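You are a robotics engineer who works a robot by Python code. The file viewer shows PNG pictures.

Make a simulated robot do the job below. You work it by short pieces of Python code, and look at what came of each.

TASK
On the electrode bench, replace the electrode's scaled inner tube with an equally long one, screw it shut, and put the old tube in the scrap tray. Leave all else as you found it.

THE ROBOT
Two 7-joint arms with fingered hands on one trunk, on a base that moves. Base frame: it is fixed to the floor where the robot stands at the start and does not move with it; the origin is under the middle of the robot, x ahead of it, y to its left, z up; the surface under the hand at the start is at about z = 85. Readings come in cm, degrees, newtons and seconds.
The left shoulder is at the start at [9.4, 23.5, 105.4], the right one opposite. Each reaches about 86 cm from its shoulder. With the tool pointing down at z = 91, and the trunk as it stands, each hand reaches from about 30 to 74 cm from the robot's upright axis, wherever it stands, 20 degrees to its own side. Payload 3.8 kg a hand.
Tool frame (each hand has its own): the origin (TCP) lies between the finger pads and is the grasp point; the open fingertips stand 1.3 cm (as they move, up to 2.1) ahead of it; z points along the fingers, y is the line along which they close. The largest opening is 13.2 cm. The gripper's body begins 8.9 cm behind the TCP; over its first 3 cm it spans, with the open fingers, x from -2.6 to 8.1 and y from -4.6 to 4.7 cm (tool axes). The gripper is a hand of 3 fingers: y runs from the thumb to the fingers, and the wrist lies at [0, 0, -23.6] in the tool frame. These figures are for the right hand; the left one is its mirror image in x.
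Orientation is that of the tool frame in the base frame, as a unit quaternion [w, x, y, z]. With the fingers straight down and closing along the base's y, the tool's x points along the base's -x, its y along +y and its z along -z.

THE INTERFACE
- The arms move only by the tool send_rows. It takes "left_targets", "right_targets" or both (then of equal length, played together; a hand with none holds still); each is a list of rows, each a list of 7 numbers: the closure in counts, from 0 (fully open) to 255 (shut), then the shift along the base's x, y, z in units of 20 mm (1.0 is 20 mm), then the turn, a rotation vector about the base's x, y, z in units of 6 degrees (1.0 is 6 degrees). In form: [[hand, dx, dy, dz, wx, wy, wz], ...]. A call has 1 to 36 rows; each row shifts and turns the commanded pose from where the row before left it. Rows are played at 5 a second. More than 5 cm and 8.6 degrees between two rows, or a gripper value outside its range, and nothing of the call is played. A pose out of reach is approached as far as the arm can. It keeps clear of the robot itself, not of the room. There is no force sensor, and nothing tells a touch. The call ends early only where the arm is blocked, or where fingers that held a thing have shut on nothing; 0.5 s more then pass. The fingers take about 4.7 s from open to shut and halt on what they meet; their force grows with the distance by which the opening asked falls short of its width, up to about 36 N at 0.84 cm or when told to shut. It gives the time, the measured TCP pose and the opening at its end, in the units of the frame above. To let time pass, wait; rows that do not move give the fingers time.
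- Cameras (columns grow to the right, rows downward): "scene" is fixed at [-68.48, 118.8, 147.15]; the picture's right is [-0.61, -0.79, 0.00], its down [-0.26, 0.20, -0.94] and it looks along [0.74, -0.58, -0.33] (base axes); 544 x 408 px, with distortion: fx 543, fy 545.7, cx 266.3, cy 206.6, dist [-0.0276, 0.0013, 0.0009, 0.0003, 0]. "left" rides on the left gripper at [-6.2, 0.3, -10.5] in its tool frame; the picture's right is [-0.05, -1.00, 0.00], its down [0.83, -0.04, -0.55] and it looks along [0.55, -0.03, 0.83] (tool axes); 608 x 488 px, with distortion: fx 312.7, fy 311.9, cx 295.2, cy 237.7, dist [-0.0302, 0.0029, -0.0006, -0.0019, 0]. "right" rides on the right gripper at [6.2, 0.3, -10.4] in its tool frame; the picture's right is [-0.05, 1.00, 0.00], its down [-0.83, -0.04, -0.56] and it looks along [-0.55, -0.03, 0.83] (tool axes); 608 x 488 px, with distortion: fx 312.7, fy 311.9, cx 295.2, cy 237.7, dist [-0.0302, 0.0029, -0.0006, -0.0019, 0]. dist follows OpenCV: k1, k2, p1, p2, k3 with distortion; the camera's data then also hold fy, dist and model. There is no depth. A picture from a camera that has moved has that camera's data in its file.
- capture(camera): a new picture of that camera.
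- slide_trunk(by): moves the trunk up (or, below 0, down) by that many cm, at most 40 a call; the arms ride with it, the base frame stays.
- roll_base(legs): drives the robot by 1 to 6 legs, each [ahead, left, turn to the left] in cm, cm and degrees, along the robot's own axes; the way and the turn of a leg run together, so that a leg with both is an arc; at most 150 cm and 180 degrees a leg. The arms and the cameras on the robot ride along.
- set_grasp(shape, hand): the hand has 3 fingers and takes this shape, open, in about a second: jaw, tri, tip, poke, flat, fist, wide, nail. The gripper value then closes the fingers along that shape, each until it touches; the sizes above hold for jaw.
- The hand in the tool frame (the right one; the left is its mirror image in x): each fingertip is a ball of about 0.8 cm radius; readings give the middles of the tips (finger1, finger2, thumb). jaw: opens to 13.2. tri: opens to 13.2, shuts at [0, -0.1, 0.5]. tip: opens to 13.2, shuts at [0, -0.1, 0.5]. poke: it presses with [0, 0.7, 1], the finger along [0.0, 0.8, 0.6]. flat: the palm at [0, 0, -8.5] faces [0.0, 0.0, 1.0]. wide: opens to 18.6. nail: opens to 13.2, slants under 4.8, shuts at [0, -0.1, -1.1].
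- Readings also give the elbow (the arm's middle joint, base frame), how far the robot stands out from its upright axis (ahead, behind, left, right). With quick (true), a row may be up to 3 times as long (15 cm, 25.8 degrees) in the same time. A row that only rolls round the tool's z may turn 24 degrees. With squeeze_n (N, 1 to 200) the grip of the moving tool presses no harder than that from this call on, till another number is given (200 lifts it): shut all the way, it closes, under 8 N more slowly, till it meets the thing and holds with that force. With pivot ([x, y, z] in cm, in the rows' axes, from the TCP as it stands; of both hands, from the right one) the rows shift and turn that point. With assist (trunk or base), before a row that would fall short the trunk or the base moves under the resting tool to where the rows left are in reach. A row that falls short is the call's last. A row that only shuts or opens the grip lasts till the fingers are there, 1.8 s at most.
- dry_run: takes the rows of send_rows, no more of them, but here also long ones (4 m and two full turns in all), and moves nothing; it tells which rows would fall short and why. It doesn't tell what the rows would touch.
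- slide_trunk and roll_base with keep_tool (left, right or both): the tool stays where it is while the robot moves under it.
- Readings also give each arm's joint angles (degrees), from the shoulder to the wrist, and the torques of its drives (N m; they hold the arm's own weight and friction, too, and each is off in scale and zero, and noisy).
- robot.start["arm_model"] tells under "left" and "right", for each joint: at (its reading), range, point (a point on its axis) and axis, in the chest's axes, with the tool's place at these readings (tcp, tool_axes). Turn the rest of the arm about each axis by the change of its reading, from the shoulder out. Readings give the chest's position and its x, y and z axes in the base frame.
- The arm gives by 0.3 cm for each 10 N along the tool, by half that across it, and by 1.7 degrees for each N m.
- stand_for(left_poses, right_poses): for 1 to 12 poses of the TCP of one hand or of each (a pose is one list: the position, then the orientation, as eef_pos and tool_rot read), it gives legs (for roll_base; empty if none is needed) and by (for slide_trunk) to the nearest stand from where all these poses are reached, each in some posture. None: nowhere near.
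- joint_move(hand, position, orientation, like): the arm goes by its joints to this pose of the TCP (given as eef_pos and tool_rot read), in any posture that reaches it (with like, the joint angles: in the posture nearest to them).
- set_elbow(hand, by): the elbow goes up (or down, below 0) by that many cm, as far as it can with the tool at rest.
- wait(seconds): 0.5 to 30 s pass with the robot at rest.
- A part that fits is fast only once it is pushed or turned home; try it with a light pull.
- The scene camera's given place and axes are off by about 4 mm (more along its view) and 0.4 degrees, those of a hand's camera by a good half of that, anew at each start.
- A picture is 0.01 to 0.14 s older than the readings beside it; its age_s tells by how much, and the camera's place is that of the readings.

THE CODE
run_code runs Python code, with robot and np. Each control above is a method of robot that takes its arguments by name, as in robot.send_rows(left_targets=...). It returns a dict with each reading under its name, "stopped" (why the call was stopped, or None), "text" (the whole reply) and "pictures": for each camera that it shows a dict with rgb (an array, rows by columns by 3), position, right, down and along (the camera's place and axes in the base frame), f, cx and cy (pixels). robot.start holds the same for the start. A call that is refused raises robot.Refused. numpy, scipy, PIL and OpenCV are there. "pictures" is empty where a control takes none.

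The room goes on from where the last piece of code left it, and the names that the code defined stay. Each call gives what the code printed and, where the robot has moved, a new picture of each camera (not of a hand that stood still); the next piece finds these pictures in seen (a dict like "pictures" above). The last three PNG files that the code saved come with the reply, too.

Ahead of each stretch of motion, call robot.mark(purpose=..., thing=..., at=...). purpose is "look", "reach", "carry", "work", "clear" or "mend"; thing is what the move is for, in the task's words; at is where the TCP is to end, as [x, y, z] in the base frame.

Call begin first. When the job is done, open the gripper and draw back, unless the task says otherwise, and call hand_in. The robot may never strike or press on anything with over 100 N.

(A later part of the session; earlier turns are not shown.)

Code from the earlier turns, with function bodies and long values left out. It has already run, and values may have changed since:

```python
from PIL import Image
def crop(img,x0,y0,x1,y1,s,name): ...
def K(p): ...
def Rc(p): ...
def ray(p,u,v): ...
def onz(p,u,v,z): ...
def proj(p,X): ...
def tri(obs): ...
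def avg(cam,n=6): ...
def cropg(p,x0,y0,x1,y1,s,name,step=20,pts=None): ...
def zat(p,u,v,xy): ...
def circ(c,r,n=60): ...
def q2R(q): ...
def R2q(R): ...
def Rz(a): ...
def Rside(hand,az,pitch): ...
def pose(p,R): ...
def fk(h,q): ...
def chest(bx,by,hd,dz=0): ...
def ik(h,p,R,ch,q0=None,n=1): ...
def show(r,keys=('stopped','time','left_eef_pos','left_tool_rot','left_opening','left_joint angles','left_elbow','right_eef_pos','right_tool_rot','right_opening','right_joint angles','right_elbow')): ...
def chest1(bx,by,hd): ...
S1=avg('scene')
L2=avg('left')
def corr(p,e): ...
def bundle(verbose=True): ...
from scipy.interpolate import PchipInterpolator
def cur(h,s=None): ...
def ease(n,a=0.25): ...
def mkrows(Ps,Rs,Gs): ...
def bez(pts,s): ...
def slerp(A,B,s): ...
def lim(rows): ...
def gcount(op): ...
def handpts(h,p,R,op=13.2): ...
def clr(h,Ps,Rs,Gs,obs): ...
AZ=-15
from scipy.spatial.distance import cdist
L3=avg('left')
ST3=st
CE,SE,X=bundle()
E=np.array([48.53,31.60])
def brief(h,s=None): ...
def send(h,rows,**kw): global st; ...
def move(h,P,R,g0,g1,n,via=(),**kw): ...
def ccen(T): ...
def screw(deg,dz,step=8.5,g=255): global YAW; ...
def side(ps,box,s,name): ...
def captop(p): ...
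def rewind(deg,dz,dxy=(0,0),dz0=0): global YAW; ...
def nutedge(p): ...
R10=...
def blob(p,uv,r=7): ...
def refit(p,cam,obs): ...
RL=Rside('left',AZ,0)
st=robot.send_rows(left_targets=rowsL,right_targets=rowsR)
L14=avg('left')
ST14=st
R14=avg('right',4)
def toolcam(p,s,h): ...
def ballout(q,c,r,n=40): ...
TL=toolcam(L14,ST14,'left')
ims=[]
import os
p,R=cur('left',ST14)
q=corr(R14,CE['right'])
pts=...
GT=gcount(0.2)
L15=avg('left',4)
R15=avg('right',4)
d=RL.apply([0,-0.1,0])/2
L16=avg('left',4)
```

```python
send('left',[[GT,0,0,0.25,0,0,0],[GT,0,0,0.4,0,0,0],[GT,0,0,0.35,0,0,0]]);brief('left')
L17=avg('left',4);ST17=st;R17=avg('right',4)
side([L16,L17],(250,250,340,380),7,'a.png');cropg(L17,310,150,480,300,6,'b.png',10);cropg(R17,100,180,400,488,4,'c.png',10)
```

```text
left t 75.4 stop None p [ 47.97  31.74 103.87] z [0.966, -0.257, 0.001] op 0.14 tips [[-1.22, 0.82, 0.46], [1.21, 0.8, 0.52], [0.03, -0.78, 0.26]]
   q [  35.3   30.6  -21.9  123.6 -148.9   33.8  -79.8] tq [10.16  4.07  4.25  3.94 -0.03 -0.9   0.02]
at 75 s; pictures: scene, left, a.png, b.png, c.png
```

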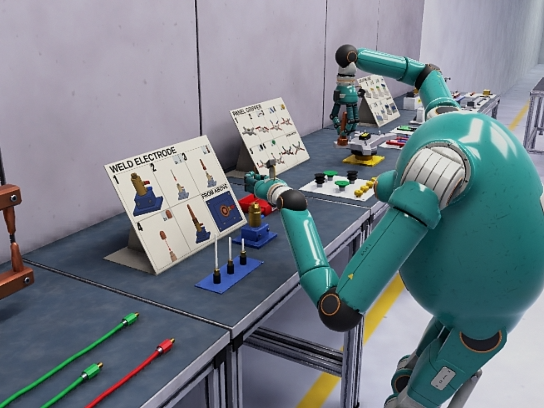

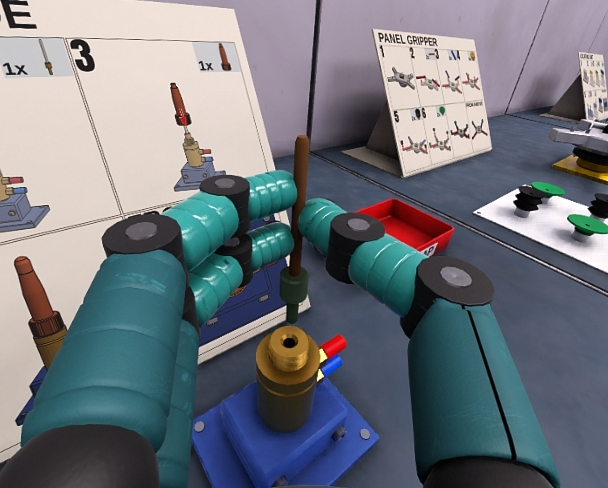

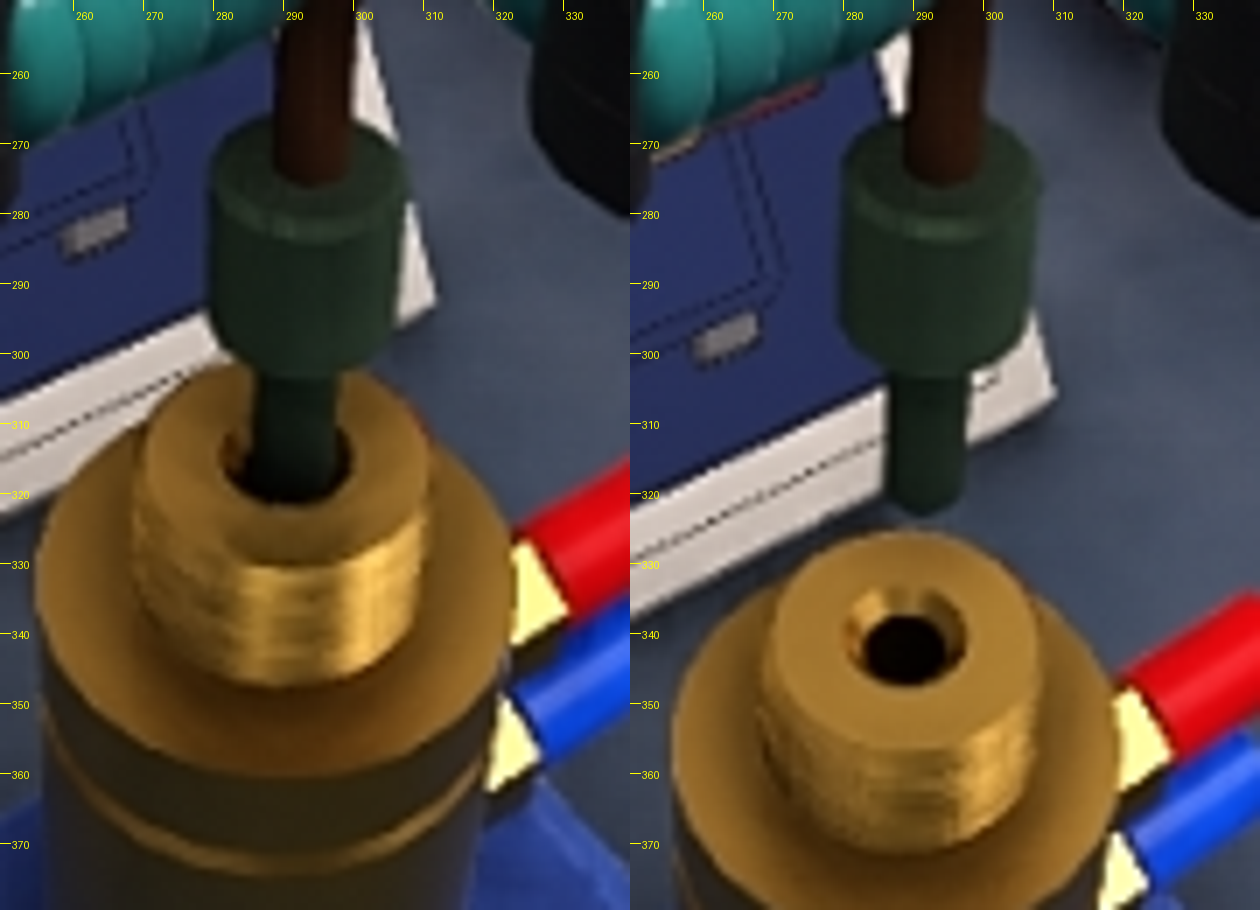

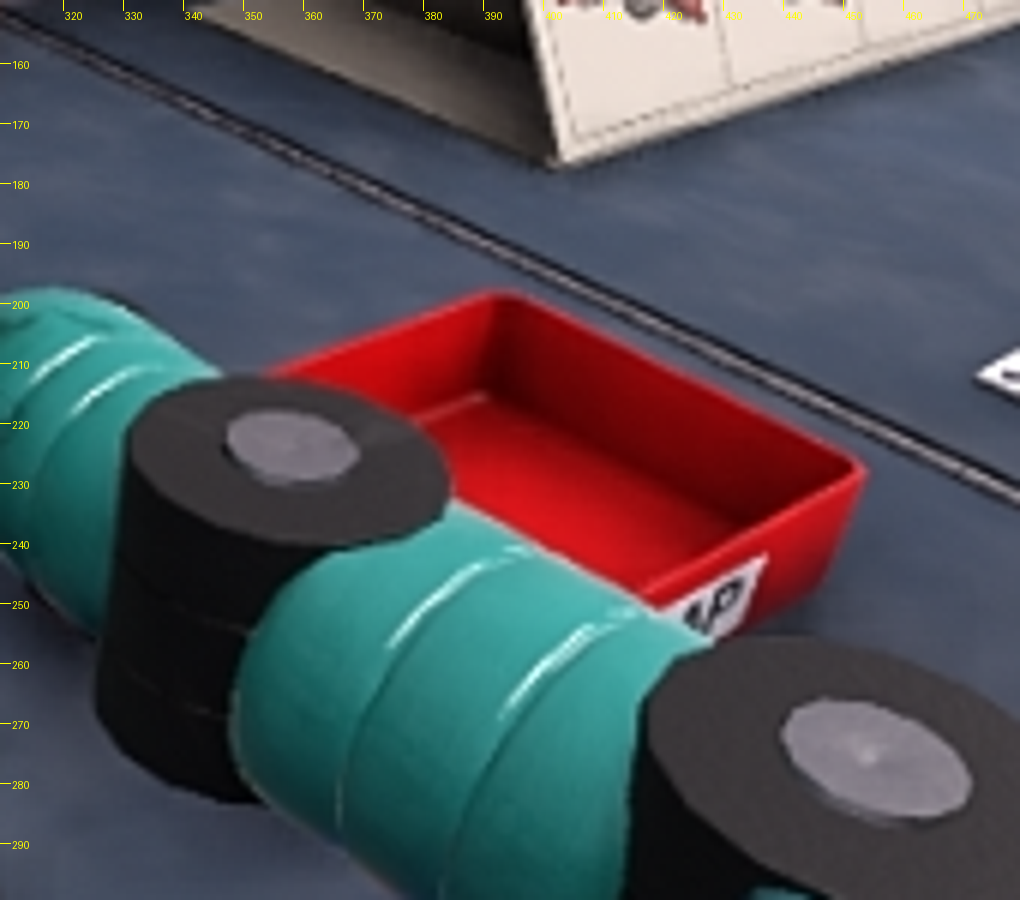

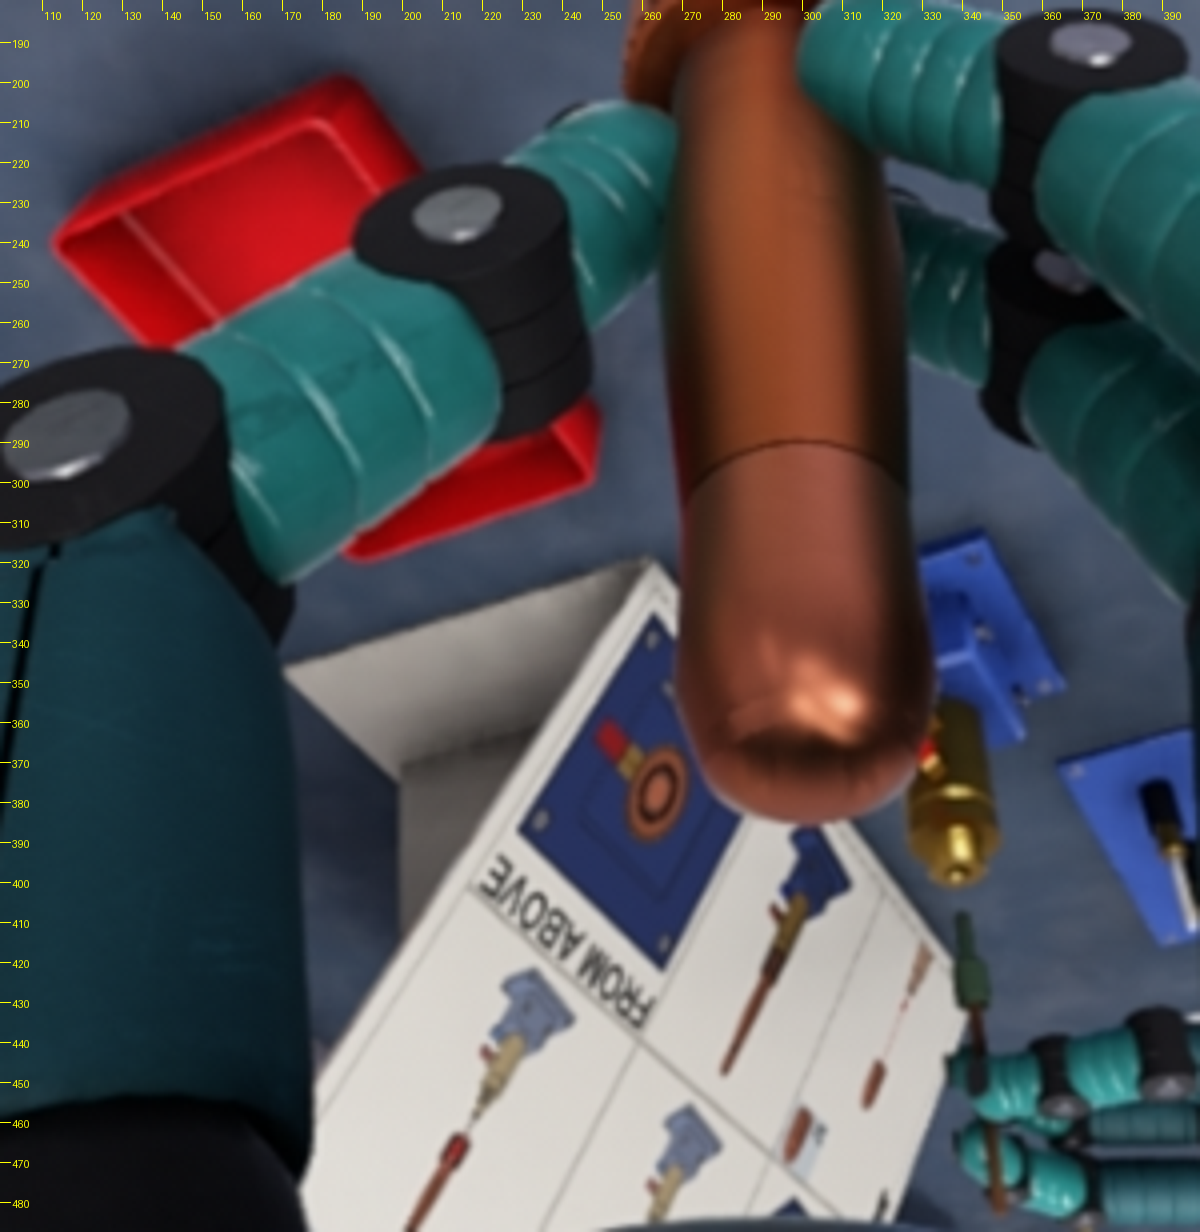

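```python
Lc=corr(L17,CE['left']);Rc_=corr(R17,CE['right'])
fr=tri([(Lc,453.5,227.5),(Rc_,179.5,209)]);br=tri([(Lc,393,197.5),(Rc_,113,240)]);print(fr,br)
zr=(fr[0][2]+br[0][2])/2
fl=onz(Rc_,248,300,zr);bl=onz(Rc_,187.5,320,zr);print(fl,bl)
TC=(fr[0]+br[0]+fl+bl)/4;print('tray centre',TC)
print('card corner',tri([(Lc,310.5,306.5),(Rc_,262,319)]))
Sc=corr(S1,CE['scene']);print('card top',tri([(Lc,235,9),(Sc,205.5,134.5)]))
p,R=cur('left');tip=zat(Lc,291.3,320,E);print('stem tip',tip,R.inv().apply(tip-p),'hole',onz(Lc,288.9,340.7,96.04))
CARD=[np.array([62,25.3,85.1])+(tri([(Lc,235,9),(Sc,205.5,134.5)])[0]-[62,25.3,85.1])*t for t in np.linspace(0,1,8)]
side([R10,R17],(250,140,340,400),4,'a.png')
```

```text
(array([67.58,  2.7 , 88.54]), [np.float64(0.01007242262392625), np.float64(0.010072422623942015)]) (array([77.3 ,  6.72, 88.62]), [np.float64(0.06825846159394466), np.float64(0.06825846159396183)])
[61.37 18.11 88.58] [71.28 21.96 88.58]
tray centre [69.38 12.37 88.58]
card corner (array([60.39, 25.75, 85.43]), [np.float64(0.029294057366617738), np.float64(0.029294057366623695)])
card top (array([ 74.26,  31.08, 111.53]), [np.float64(0.06690428499330585), np.float64(0.06690428499331204)])
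stem tip [48.53 31.59 97.81] [6.06 0.03 0.57] hole [48.64 31.61 96.04]
at 75 s; pictures: a.png
```

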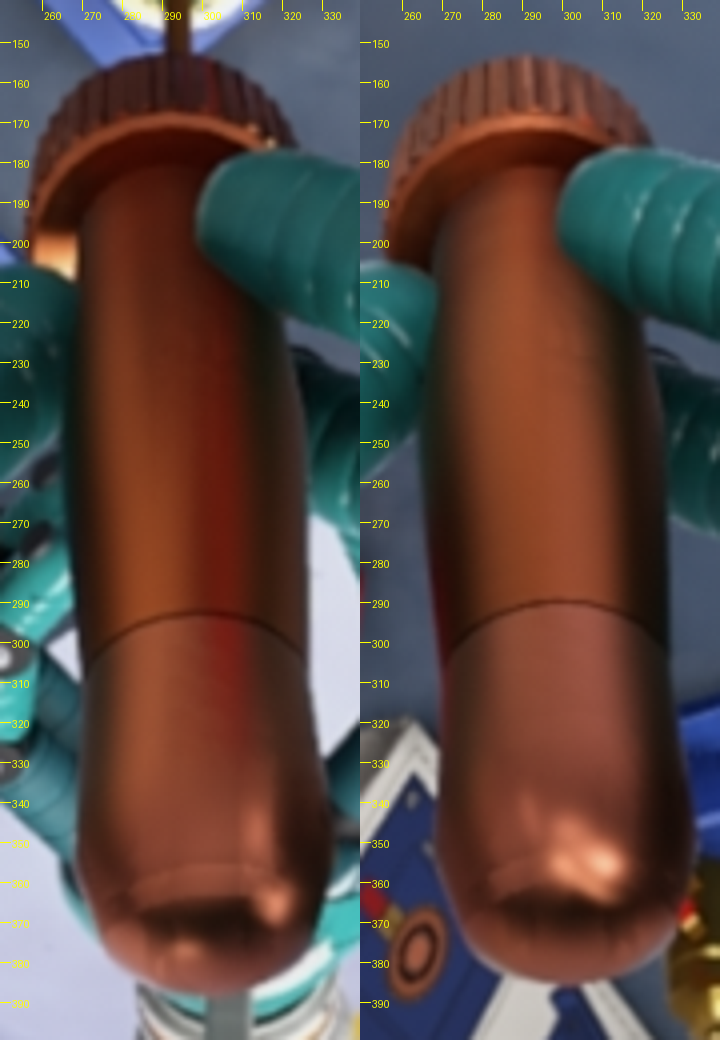

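```python
def udir(a): return np.array([np.cos(np.radians(a)),np.sin(np.radians(a)),0])
RT=Rside('left',-22,48);tipT=np.array([69.0,13.3,86.3])-4.2*udir(-22);PT=tipT-RT.apply([6.06,0,0.57]);print(PT)
p,R=cur('left');n=18;s=ease(n,0.35)
Pl=[bez([p,[52,22,106],PT+[-3,0,10],PT],t) for t in s];Rl=[slerp(R,RT,min(1,t*1.15)) for t in s];Gl=[GT]*(n+1)
rowsL=mkrows(Pl,Rl,Gl)
CARD=np.array([[60.4,25.75,85.3]])+np.linspace(0,1,20)[:,None]*np.array([[13.9,5.35,26.2]])
print(lim(rowsL),clr('left',Pl[1:],Rl[1:],Gl[1:],dict(E=np.array([*E,96.1]))),min(cdist(handpts('left',a,b,0),CARD).min() for a,b in zip(Pl,Rl)))
print(np.array([a+b.apply([6.06,0,.57]) for a,b in zip(Pl,Rl)])[[1,2,3,4,12,13,14,15,16,17,18]])
t=robot.dry_run(left_targets=rowsL)['text'];print(t)
if t.startswith('every'):
    robot.mark(purpose='carry',thing='old tube',at=[float(v) for v in PT])
    send('left',rowsL);brief('left');print(st['left_elbow'])
    L18=avg('left',3);R18=avg('right',3);cropg(L18,150,110,450,420,3,'a.png',20)
```

```text
[68.93 13.33 90.78]
(np.float64(2.79), np.float64(4.32)) {'E': 5.3} 6.976898780529711
[[48.61 31.19 97.89]
 [48.83 30.48 98.01]
 [49.2  29.44 98.15]
 [49.81 28.1  98.25]
 [61.31 16.32 92.75]
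 [62.56 15.66 91.28]
 [63.44 15.29 89.93]
 [64.21 15.03 88.57]
 [64.69 14.91 87.48]
 [64.97 14.88 86.71]
 [65.11 14.87 86.3 ]]
every row is in reach
left fingertips at the last pose, as now bent (base frame): [[70.4, 13.6, 91.2], [68.7, 14.2, 89.6], [68.8, 12.5, 90.6]]
left t 79.5 stop None p [69.09 13.26 90.66] z [0.621, -0.249, -0.743] op 0.05 tips [[-1.22, 0.82, 0.46], [1.21, 0.8, 0.52], [0.03, -0.85, 0.46]]
   q [  87.6   -4.8  -38.2   44.1 -137.4   57.1  -88.5] tq [17.28  1.45  3.49  3.92  0.02 -0.61  0.06]
[26.17, 28.97, 106.01]
at 79 s; pictures: scene, left, a.png
```

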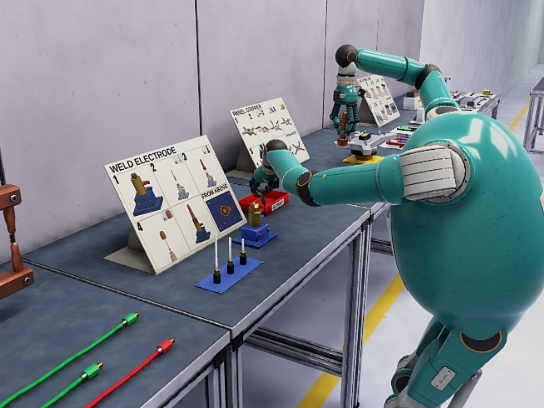

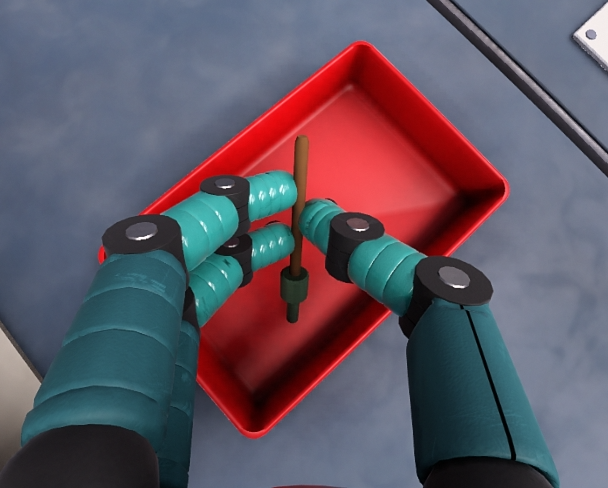

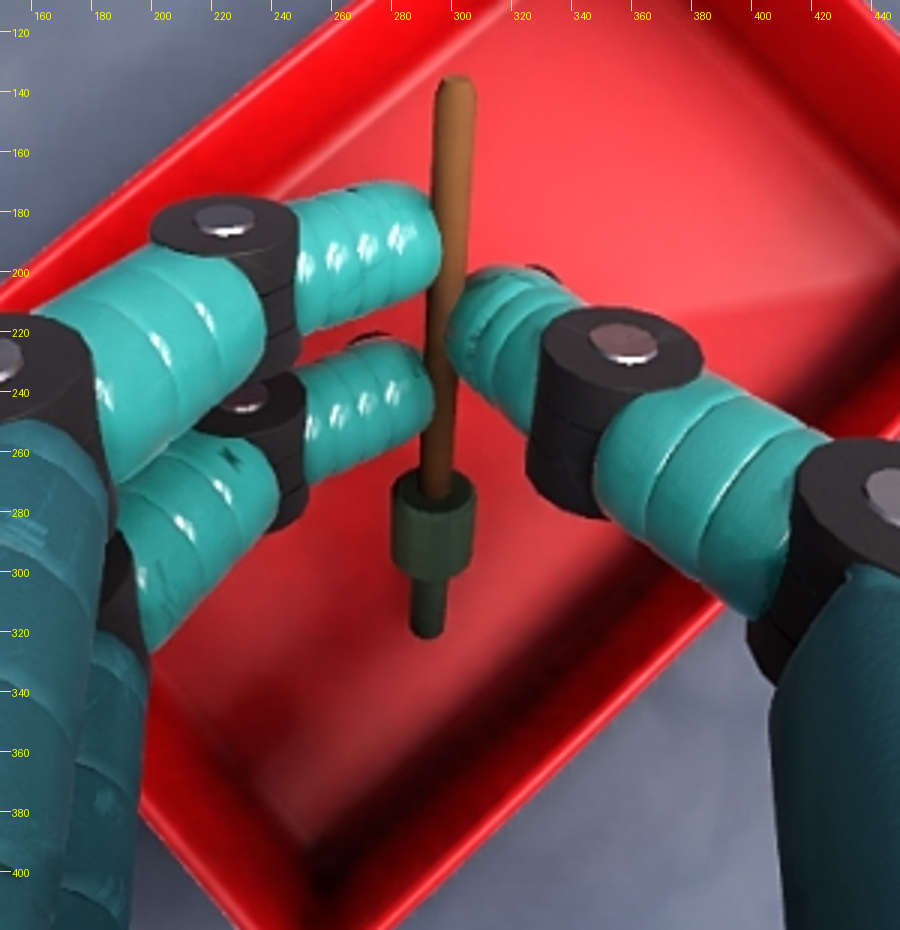

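```python
G2=gcount(2.2)
send('left',[[GT,0,0,-0.25,0,0,0],[GT,0,0,0,0,0,0],[G2,0,0,0,0,0,0]]);brief('left')
from scipy.interpolate import CubicSpline
def splinepath(W,n,hand='left',a=0.25):
    W=np.array(W,float);d=np.diff(W,axis=0)
    L=np.r_[0,np.cumsum(np.sqrt(np.linalg.norm(d[:,:3],axis=1)+0.15*np.linalg.norm(d[:,3:],axis=1)))];L/=L[-1]
    Q=PchipInterpolator(L,W)(ease(n,a));return [q[:3] for q in Q],[Rside(hand,q[3],q[4]) for q in Q]
T2=np.array([34.565,49.755]);AZ2=20;RL2=Rside('left',AZ2,0)
GP2=np.array([*T2,91.85])-RL2.apply([0,0.05,0.55]);PRE2=GP2-3*udir(AZ2)
TUB={'t1':np.array([32.28,55.31,98.3]),'t2':np.array([*T2,95.1]),'t3':np.array([36.85,44.18,92.3])}
p,R=cur('left')
Pl,Rl=splinepath([[*p,-22,48],[64,15.5,99,-22,38],[46,29,103.5,-18,8],[33,42.5,99.5,0,0],[*(GP2-5*udir(AZ2)+[0,0,2]),17,0],[*PRE2,AZ2,0]],27)
Rl[0]=R;Gl=[G2]*len(Pl);rowsL=mkrows(Pl,Rl,Gl)
print(lim(rowsL),clr('left',Pl,Rl,Gl,dict(TUB,E=np.array([*E,96.1]))),min(cdist(handpts('left',a,b,2),CARD).min() for a,b in zip(Pl,Rl)))
print(robot.dry_run(left_targets=rowsL+[[G2,*map(float,1.5*udir(AZ2)),0,0,0],[G2,0,0,2,0,0,0]])['text'])
```

```text
left t 81.1 stop None p [68.88 13.36 90.33] z [0.621, -0.249, -0.743] op 2.01 tips [[-1.2, 1.79, 0.5], [1.24, 1.85, 0.51], [-0.04, -1.96, 0.34]]
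   q [  87.2   -4.9  -38.5   44.  -137.5   56.6  -88.5] tq [17.23  1.52  3.62  3.95  0.03 -0.55 -0.02]
(np.float64(4.35), np.float64(6.03)) {'t1': 3.2, 't2': 2.7, 't3': 3.4, 'E': 4.8} 6.84661292953084
every row is in reach
left fingertips at the last pose, as now bent (base frame): [[34.0, 51.3, 97.0], [34.0, 51.4, 94.6], [35.2, 47.7, 95.8]]
at 81 s; pictures: scene, left
```

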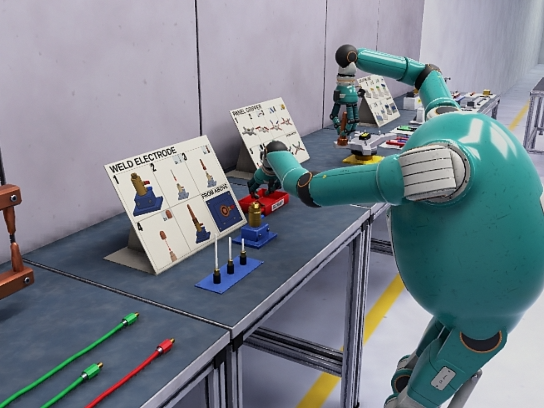

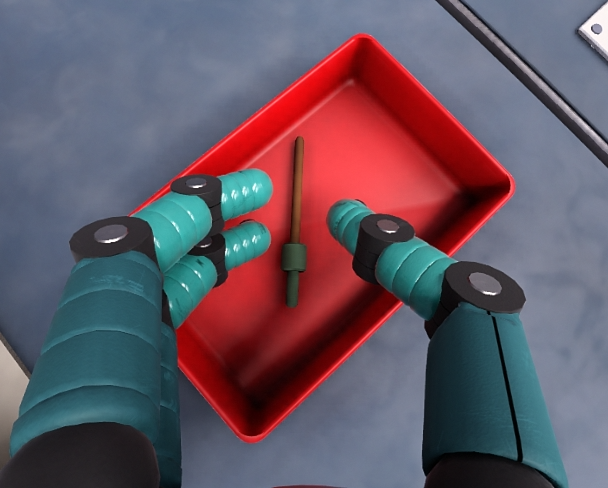

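```python
p,R=cur('left')
Pl,Rl=splinepath([[*p,-22,48],[64,15.5,99,-22,38],[46,29,103.5,-18,8],[33,42.5,99.5,0,0],[*(GP2-5*udir(AZ2)+[0,0,2]),17,0],[*PRE2,AZ2,0]],30)
Rl[0]=R;rowsL=mkrows(Pl,Rl,[G2]*len(Pl))
robot.mark(purpose='reach',thing='new inner tube',at=[float(v) for v in GP2])
send('left',rowsL);brief('left');print(st['left_elbow'],PRE2)
L19=avg('left');ST19=st
q=corr(L19,CE['left'])
cropg(L19,100,0,500,420,3,'a.png',20,pts=proj(q,[X[k] for k in('t1','t2','t3','b1','b2','b3','r1','r2','r3')]))
cropg(L19,260,100,330,320,6,'b.png',10)
```

```text
left t 87.4 stop None p [31.38 48.4  91.85] z [0.94, 0.343, -0.001] op 2.06 tips [[-1.14, 1.94, 0.5], [1.24, 1.85, 0.51], [-0.04, -1.96, 0.34]]
   q [  -4.7    6.3    4.   130.4 -145.4   23.3 -114.5] tq [ 1.82  1.21  0.94  5.8   0.14 -0.8  -0.01]
[-15.53, 25.82, 83.97] [31.25 48.49 91.85]
at 87 s; pictures: scene, left, a.png, b.png
```

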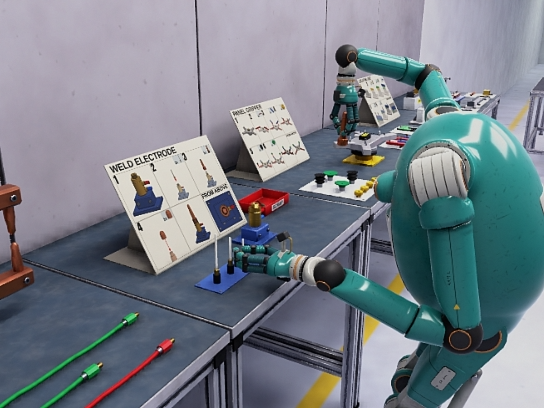

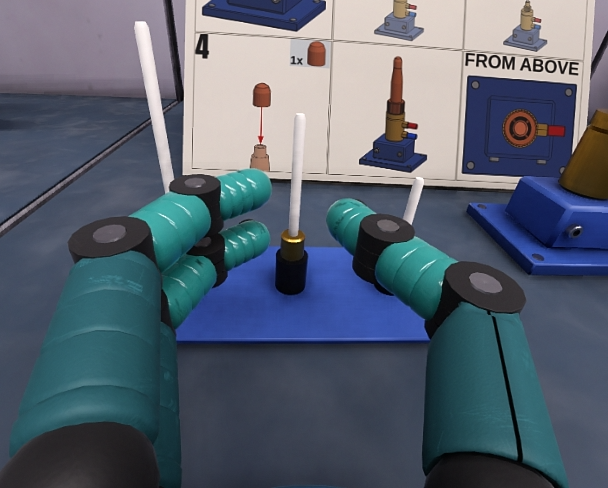

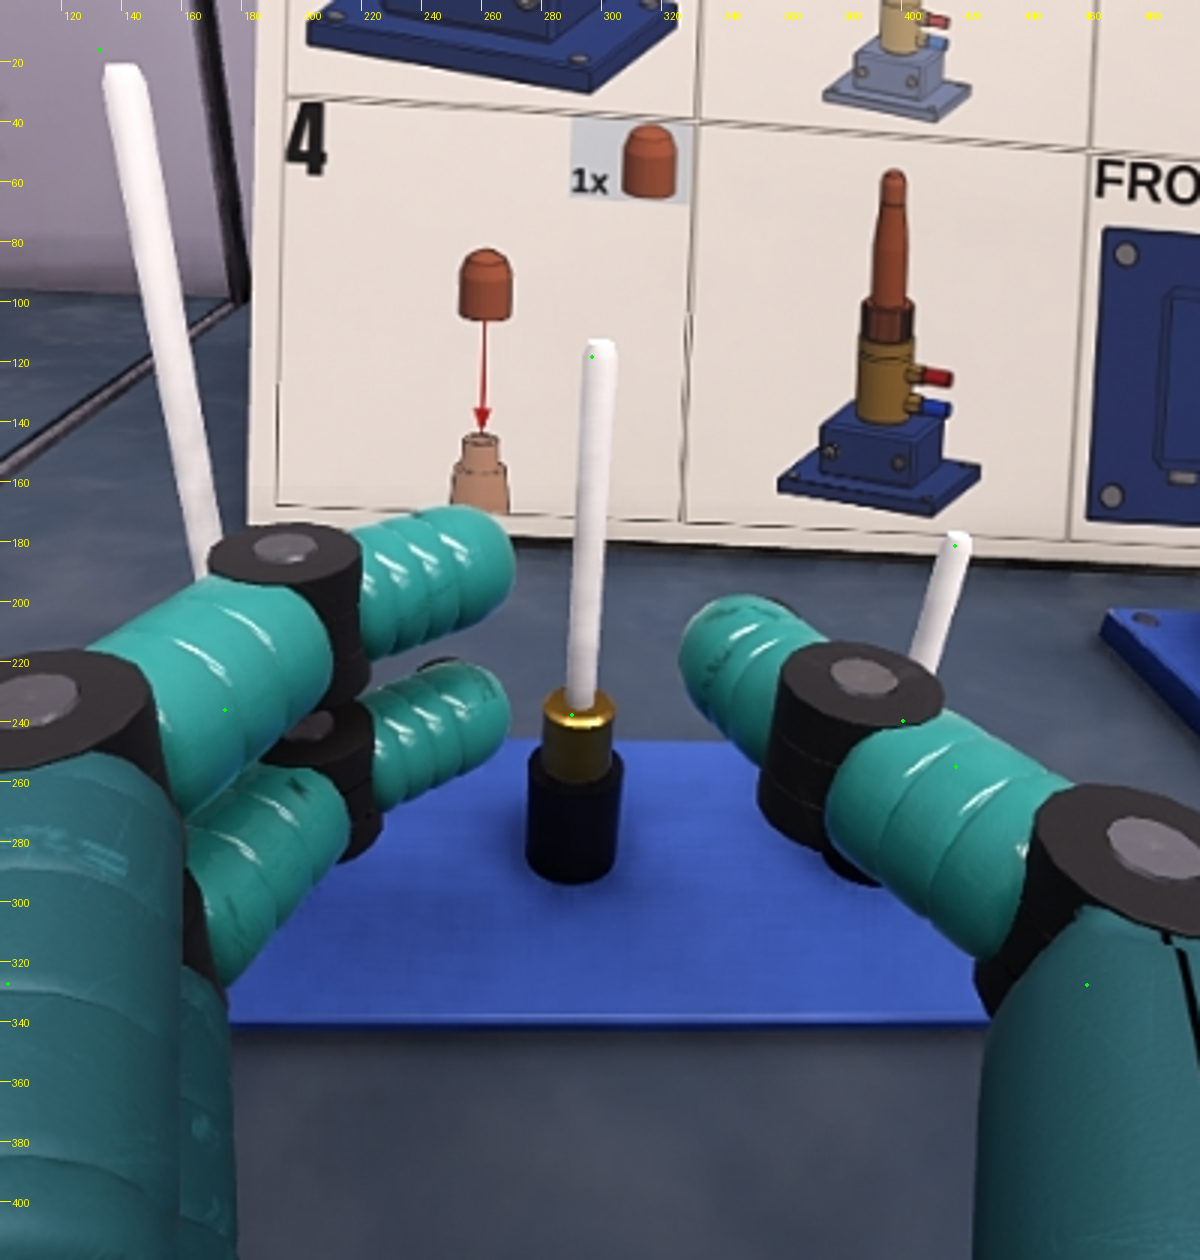

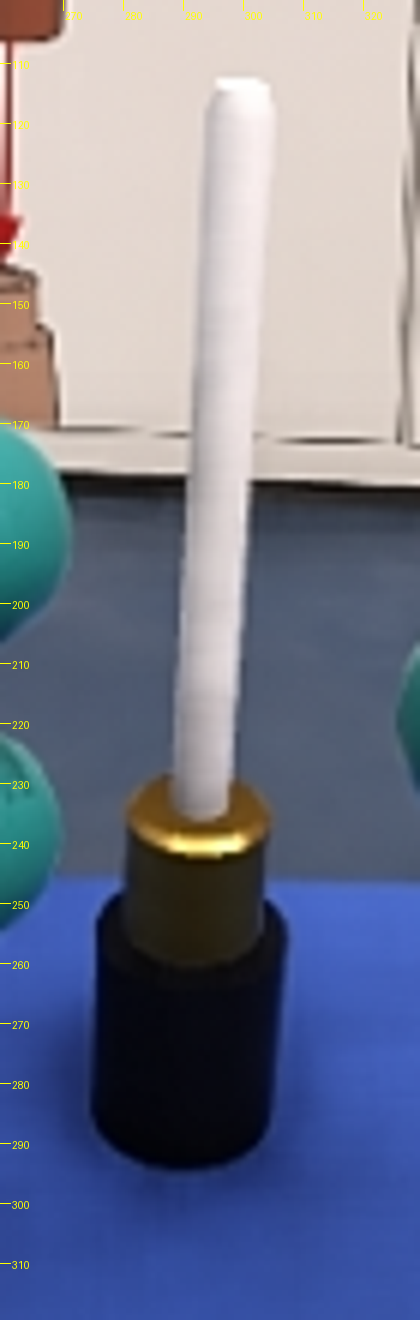

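```python
TLc=corr(TL,CE['left'])
def atz(q,uv,z):
    o,d=ray(q,*uv);return o+d*(z-o[2])/d[2]
def bylen(tp,fe,l=6.25):
    a,b=atz(TLc,tp,0),atz(TLc,fe,0);oz=TLc['position'][2];z=oz-oz*l/(b[0]-a[0]);return atz(TLc,tp,z),atz(TLc,fe,z)
print('old held',bylen((302.5,135.5),(294.2,274.3)));print('old before',bylen((299.7,136.5),(290.8,274.5)))
print('new',bylen((299.6,113.2),(292.9,234.5)))
p,R=cur('left');print('prior',R.inv().apply(X['b2']-p),R.inv().apply(X['t2']-p))
```

```text
old held (array([-3.26,  0.08,  0.66]), array([2.99, 0.04, 0.66]))
old before (array([-3.21,  0.18,  0.7 ]), array([3.04, 0.19, 0.7 ]))
new (array([-3.32,  0.13,  3.89]), array([2.93, 0.11, 3.89]))
prior [2.99 0.19 3.46] [-3.11  0.18  3.44]
at 87 s; pictures: none, as the robot has not moved
```

```python
d=RL2.apply([-0.05,0.06,3.15])/2
send('left',[[gcount(1.7),*map(float,d*k),0,0,0] for k in np.diff(ease(4,0.4))]);brief('left')
L20=avg('left');ST20=st
side([L17,L20],(265,120,330,340),6,'a.png')
```

```text
left t 88.7 stop None p [34.32 49.52 91.94] z [0.94, 0.343, -0.004] op 1.8 tips [[-1.22, 1.55, 0.56], [1.26, 1.59, 0.54], [-0.04, -1.83, 0.45]]
   q [   1.3    4.9    5.   126.4 -147.4   25.3 -114.1] tq [ 3.5   1.34  0.81  5.32  0.18 -0.83 -0.02]
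at 89 s; pictures: scene, left, a.png
```

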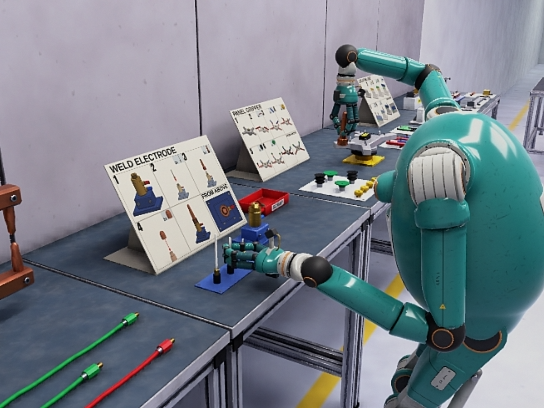

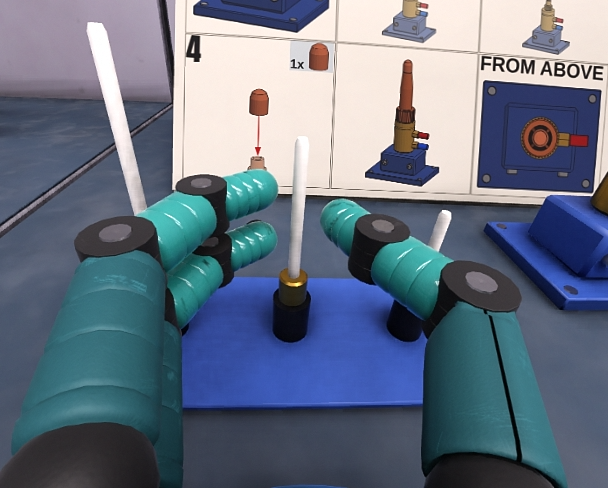

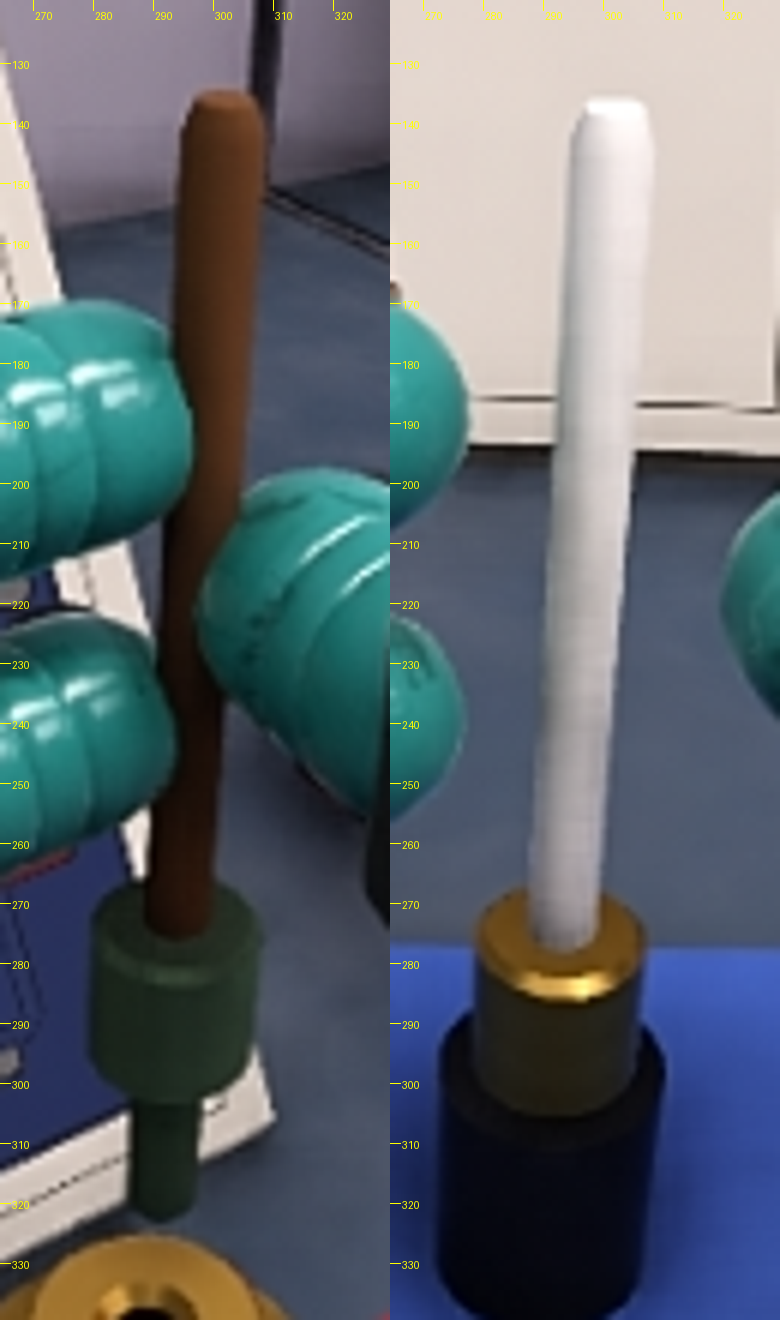

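```python
d=RL2.apply([0,0.02,-0.08])/2
send('left',[[GT,*map(float,d),0,0,0]]+[[GT,0,0,0,0,0,0]]*3,squeeze_n=15);brief('left')
L21=avg('left',3);T=np.array(st['left_fingertips'])
if T[0,1]>0.6 and T[1,1]>0.6 and T[2,1]<-0.6:
    robot.mark(purpose='carry',thing='new inner tube',at=[48.0,31.7,100.45])
    send('left',[[GT,0,0,float(k*1.5),0,0,0] for k in np.diff(ease(7,0.45))]);brief('left')
L22=avg('left',4);ST22=st
side([L17,L21,L22],(265,120,330,360),5,'a.png')
```

```text
left t 90.6 stop None p [34.3  49.57 91.82] z [0.94, 0.343, -0.001] op 0.18 tips [[-1.19, 0.89, 0.51], [1.18, 0.82, 0.44], [-0.09, -0.85, 0.31]]
   q [   1.2    5.1    5.   126.4 -147.2   25.2 -114.1] tq [ 3.01  1.35  0.66  5.57  0.18 -0.77  0.03]
left t 92.3 stop None p [34.23 49.45 94.78] z [0.94, 0.341, -0.002] op 0.18 tips [[-1.19, 0.89, 0.51], [1.18, 0.82, 0.44], [-0.09, -0.85, 0.31]]
   q [   3.2    3.1    7.1  131.1 -149.8   32.  -111.9] tq [ 4.1   1.69  0.37  5.65  0.29 -0.81  0.04]
at 92 s; pictures: scene, left, a.png
```

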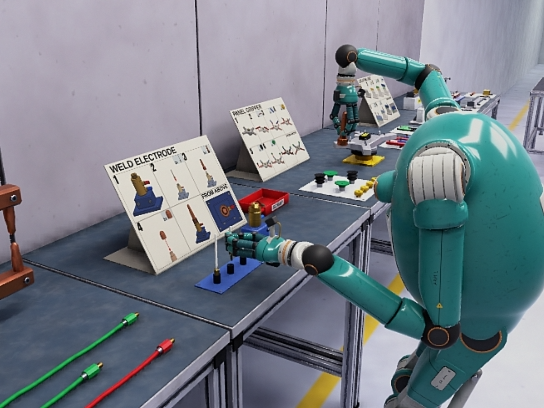

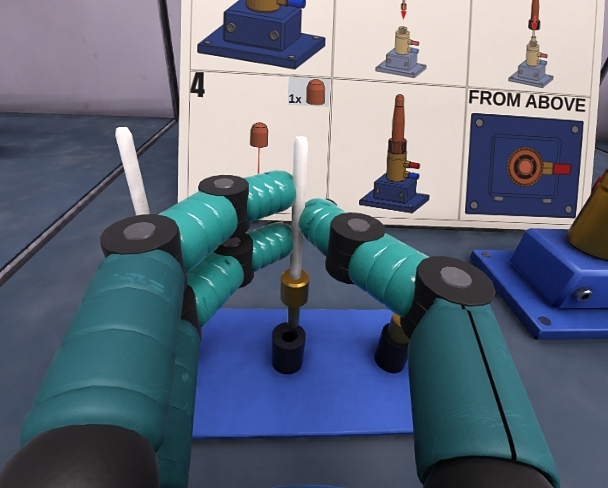

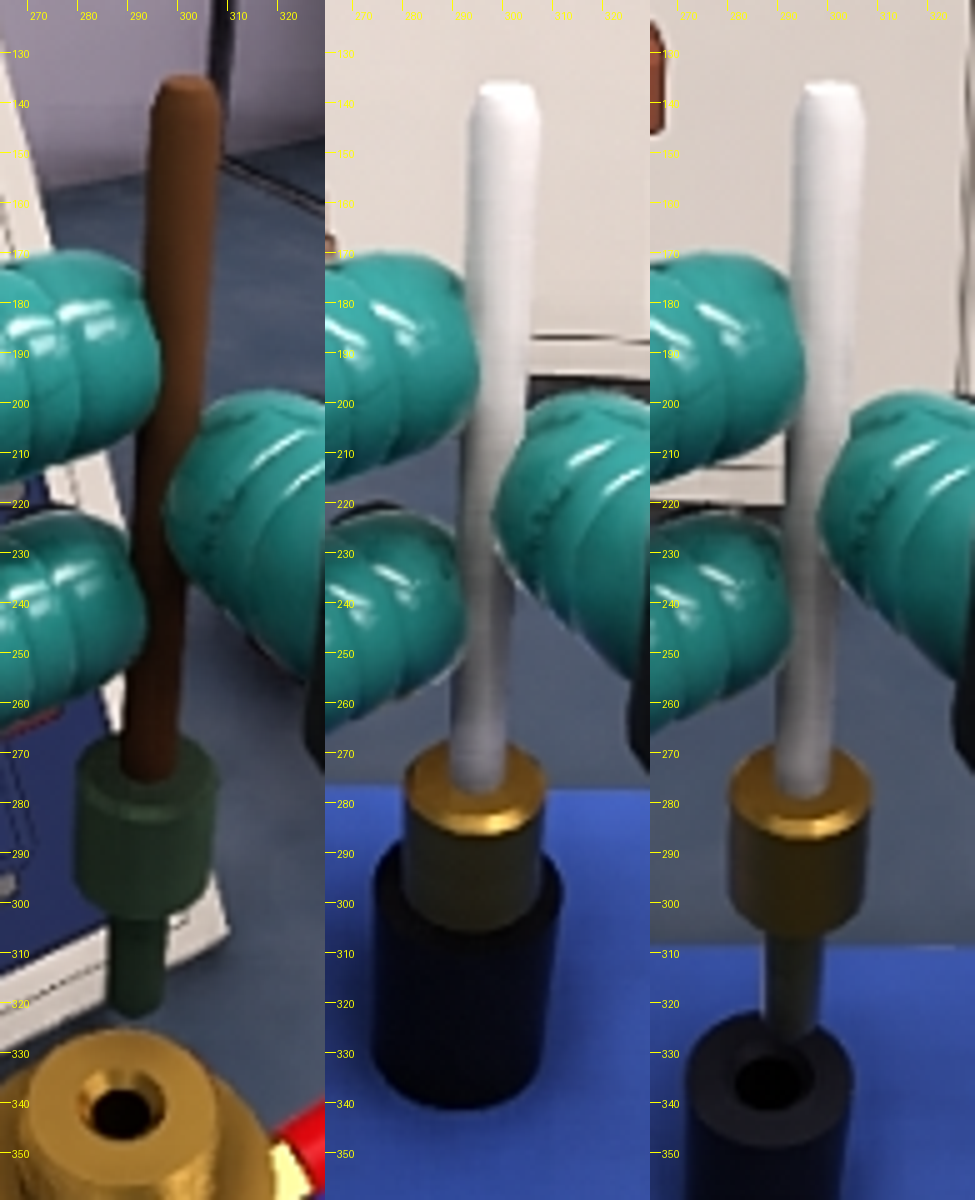

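```python
p,R=cur('left');HOV=np.array([*E,102.9])-RL.apply([0,-0.02,0.28])
Pl,Rl=splinepath([[*p,AZ2,0],[p[0]+0.5,p[1]-0.7,100.5,17,0],[42,40.5,104.5,-3,0],[HOV[0]-0.5,HOV[1]+0.6,104.2,-14,0],[*HOV,AZ,0]],18,a=0.3)
Rl[0]=R;Gl=[GT]*len(Pl);rowsL=mkrows(Pl,Rl,Gl)
print(lim(rowsL),clr('left',Pl,Rl,Gl,dict(t1=TUB['t1'],t3=TUB['t3'])))
print(np.array([a+b.apply([6.1,0,.3]) for a,b in zip(Pl,Rl)]))
t=robot.dry_run(left_targets=rowsL+[[GT,0,0,-1.5,0,0,0]])['text'];print(t)
if t.startswith('every'):
    send('left',rowsL);brief('left');print(HOV)
    L23=avg('left');R23=avg('right',8);ST23=st
    side([L17,L23],(255,255,330,375),8,'a.png');side([R17,R23],(320,375,365,488),10,'b.png')
```

```text
(np.float64(3.0), np.float64(5.06)) {'t1': 3.2, 't3': 3.0}
[[34.5  49.54 88.68]
 [34.51 49.55 89.11]
 [34.53 49.52 89.95]
 [34.59 49.44 91.14]
 [34.72 49.25 92.58]
 [34.94 48.94 94.06]
 [35.49 48.27 95.28]
 [36.85 46.78 96.45]
 [38.67 44.75 97.44]
 [40.61 42.54 98.14]
 [42.3  40.49 98.4 ]
 [43.87 38.34 98.38]
 [45.52 35.94 98.34]
 [46.96 33.78 98.25]
 [47.89 32.44 98.14]
 [48.26 31.96 97.9 ]
 [48.46 31.72 97.4 ]
 [48.54 31.63 97.  ]
 [48.55 31.61 96.8 ]]
every row is in reach
left fingertips at the last pose, as now bent (base frame): [[48.9, 32.6, 101.2], [48.9, 32.5, 98.8], [48.3, 31.0, 100.0]]
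left t 96.2 stop None p [ 48.29  31.87 103.04] z [0.966, -0.258, -0.004] op 0.19 tips [[-1.19, 0.89, 0.51], [1.18, 0.82, 0.44], [-0.09, -0.85, 0.31]]
   q [  29.4    8.2   -7.1  122.2 -136.6   48.  -111.6] tq [ 8.74  1.14  1.25  4.55  0.35 -0.89  0.  ]
[ 48.26  31.69 102.9 ]
at 96 s; pictures: scene, left, a.png, b.png
```

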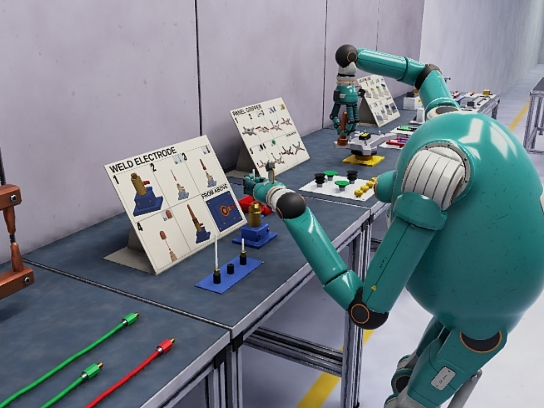

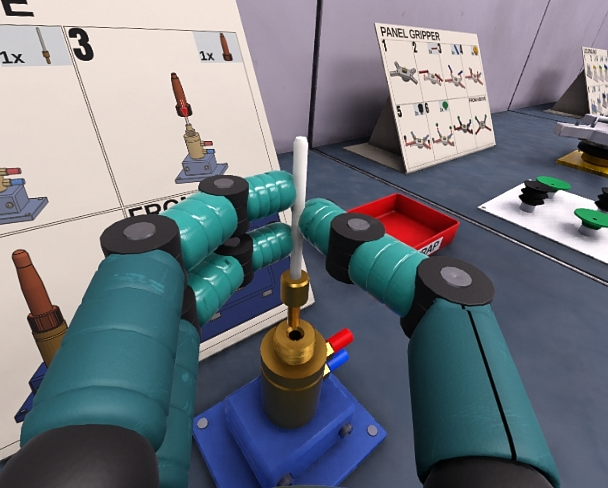

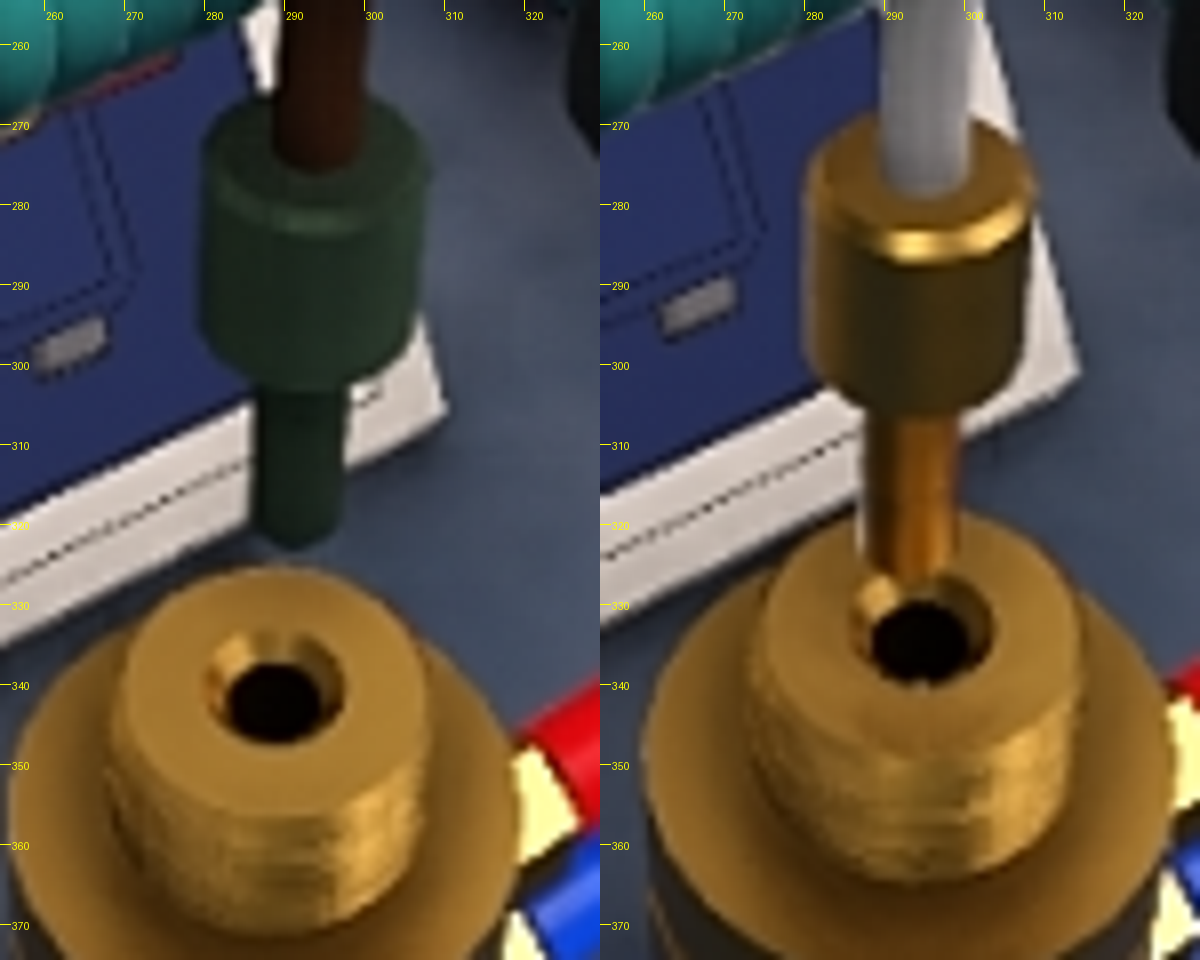

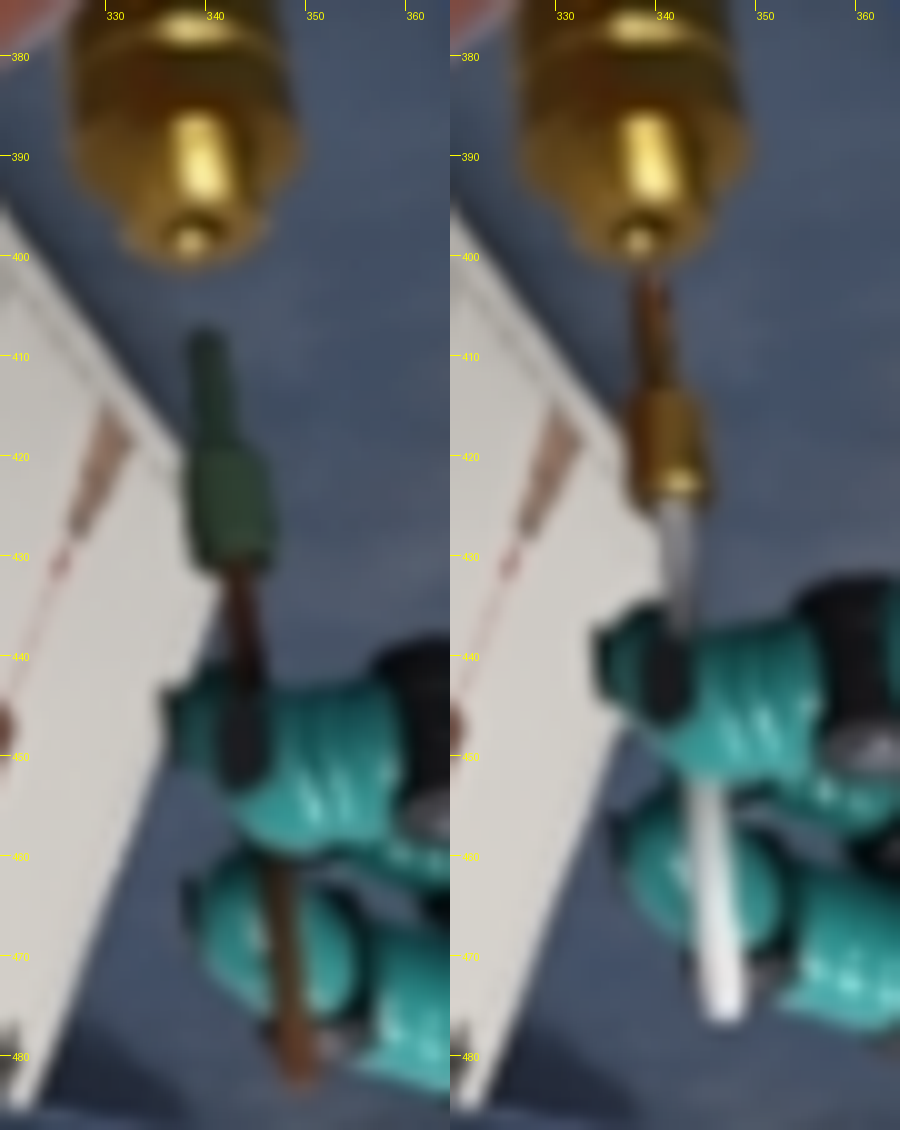

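```python
robot.mark(purpose='work',thing='new inner tube',at=[48.2,31.7,100.3])
rows=[[GT,0.0,-0.06,-0.1,0,0,0],[GT,0.0,-0.02,-0.15,0,0,0]]+[[GT,0,0,-0.15,0,0,0]]*4
send('left',rows);brief('left')
L24=avg('left',4);R24=avg('right',4)
side([L16,L23,L24],(255,120,330,375),5,'a.png')
```

```text
left t 97.7 stop None p [ 48.17  31.61 101.32] z [0.966, -0.257, -0.001] op 0.19 tips [[-1.19, 0.89, 0.51], [1.18, 0.82, 0.44], [-0.09, -0.85, 0.31]]
   q [  27.5    8.6   -8.5  121.  -135.7   45.  -113.7] tq [ 8.42  0.81  0.87  5.02  0.43 -0.81  0.02]
at 98 s; pictures: scene, left, a.png
```

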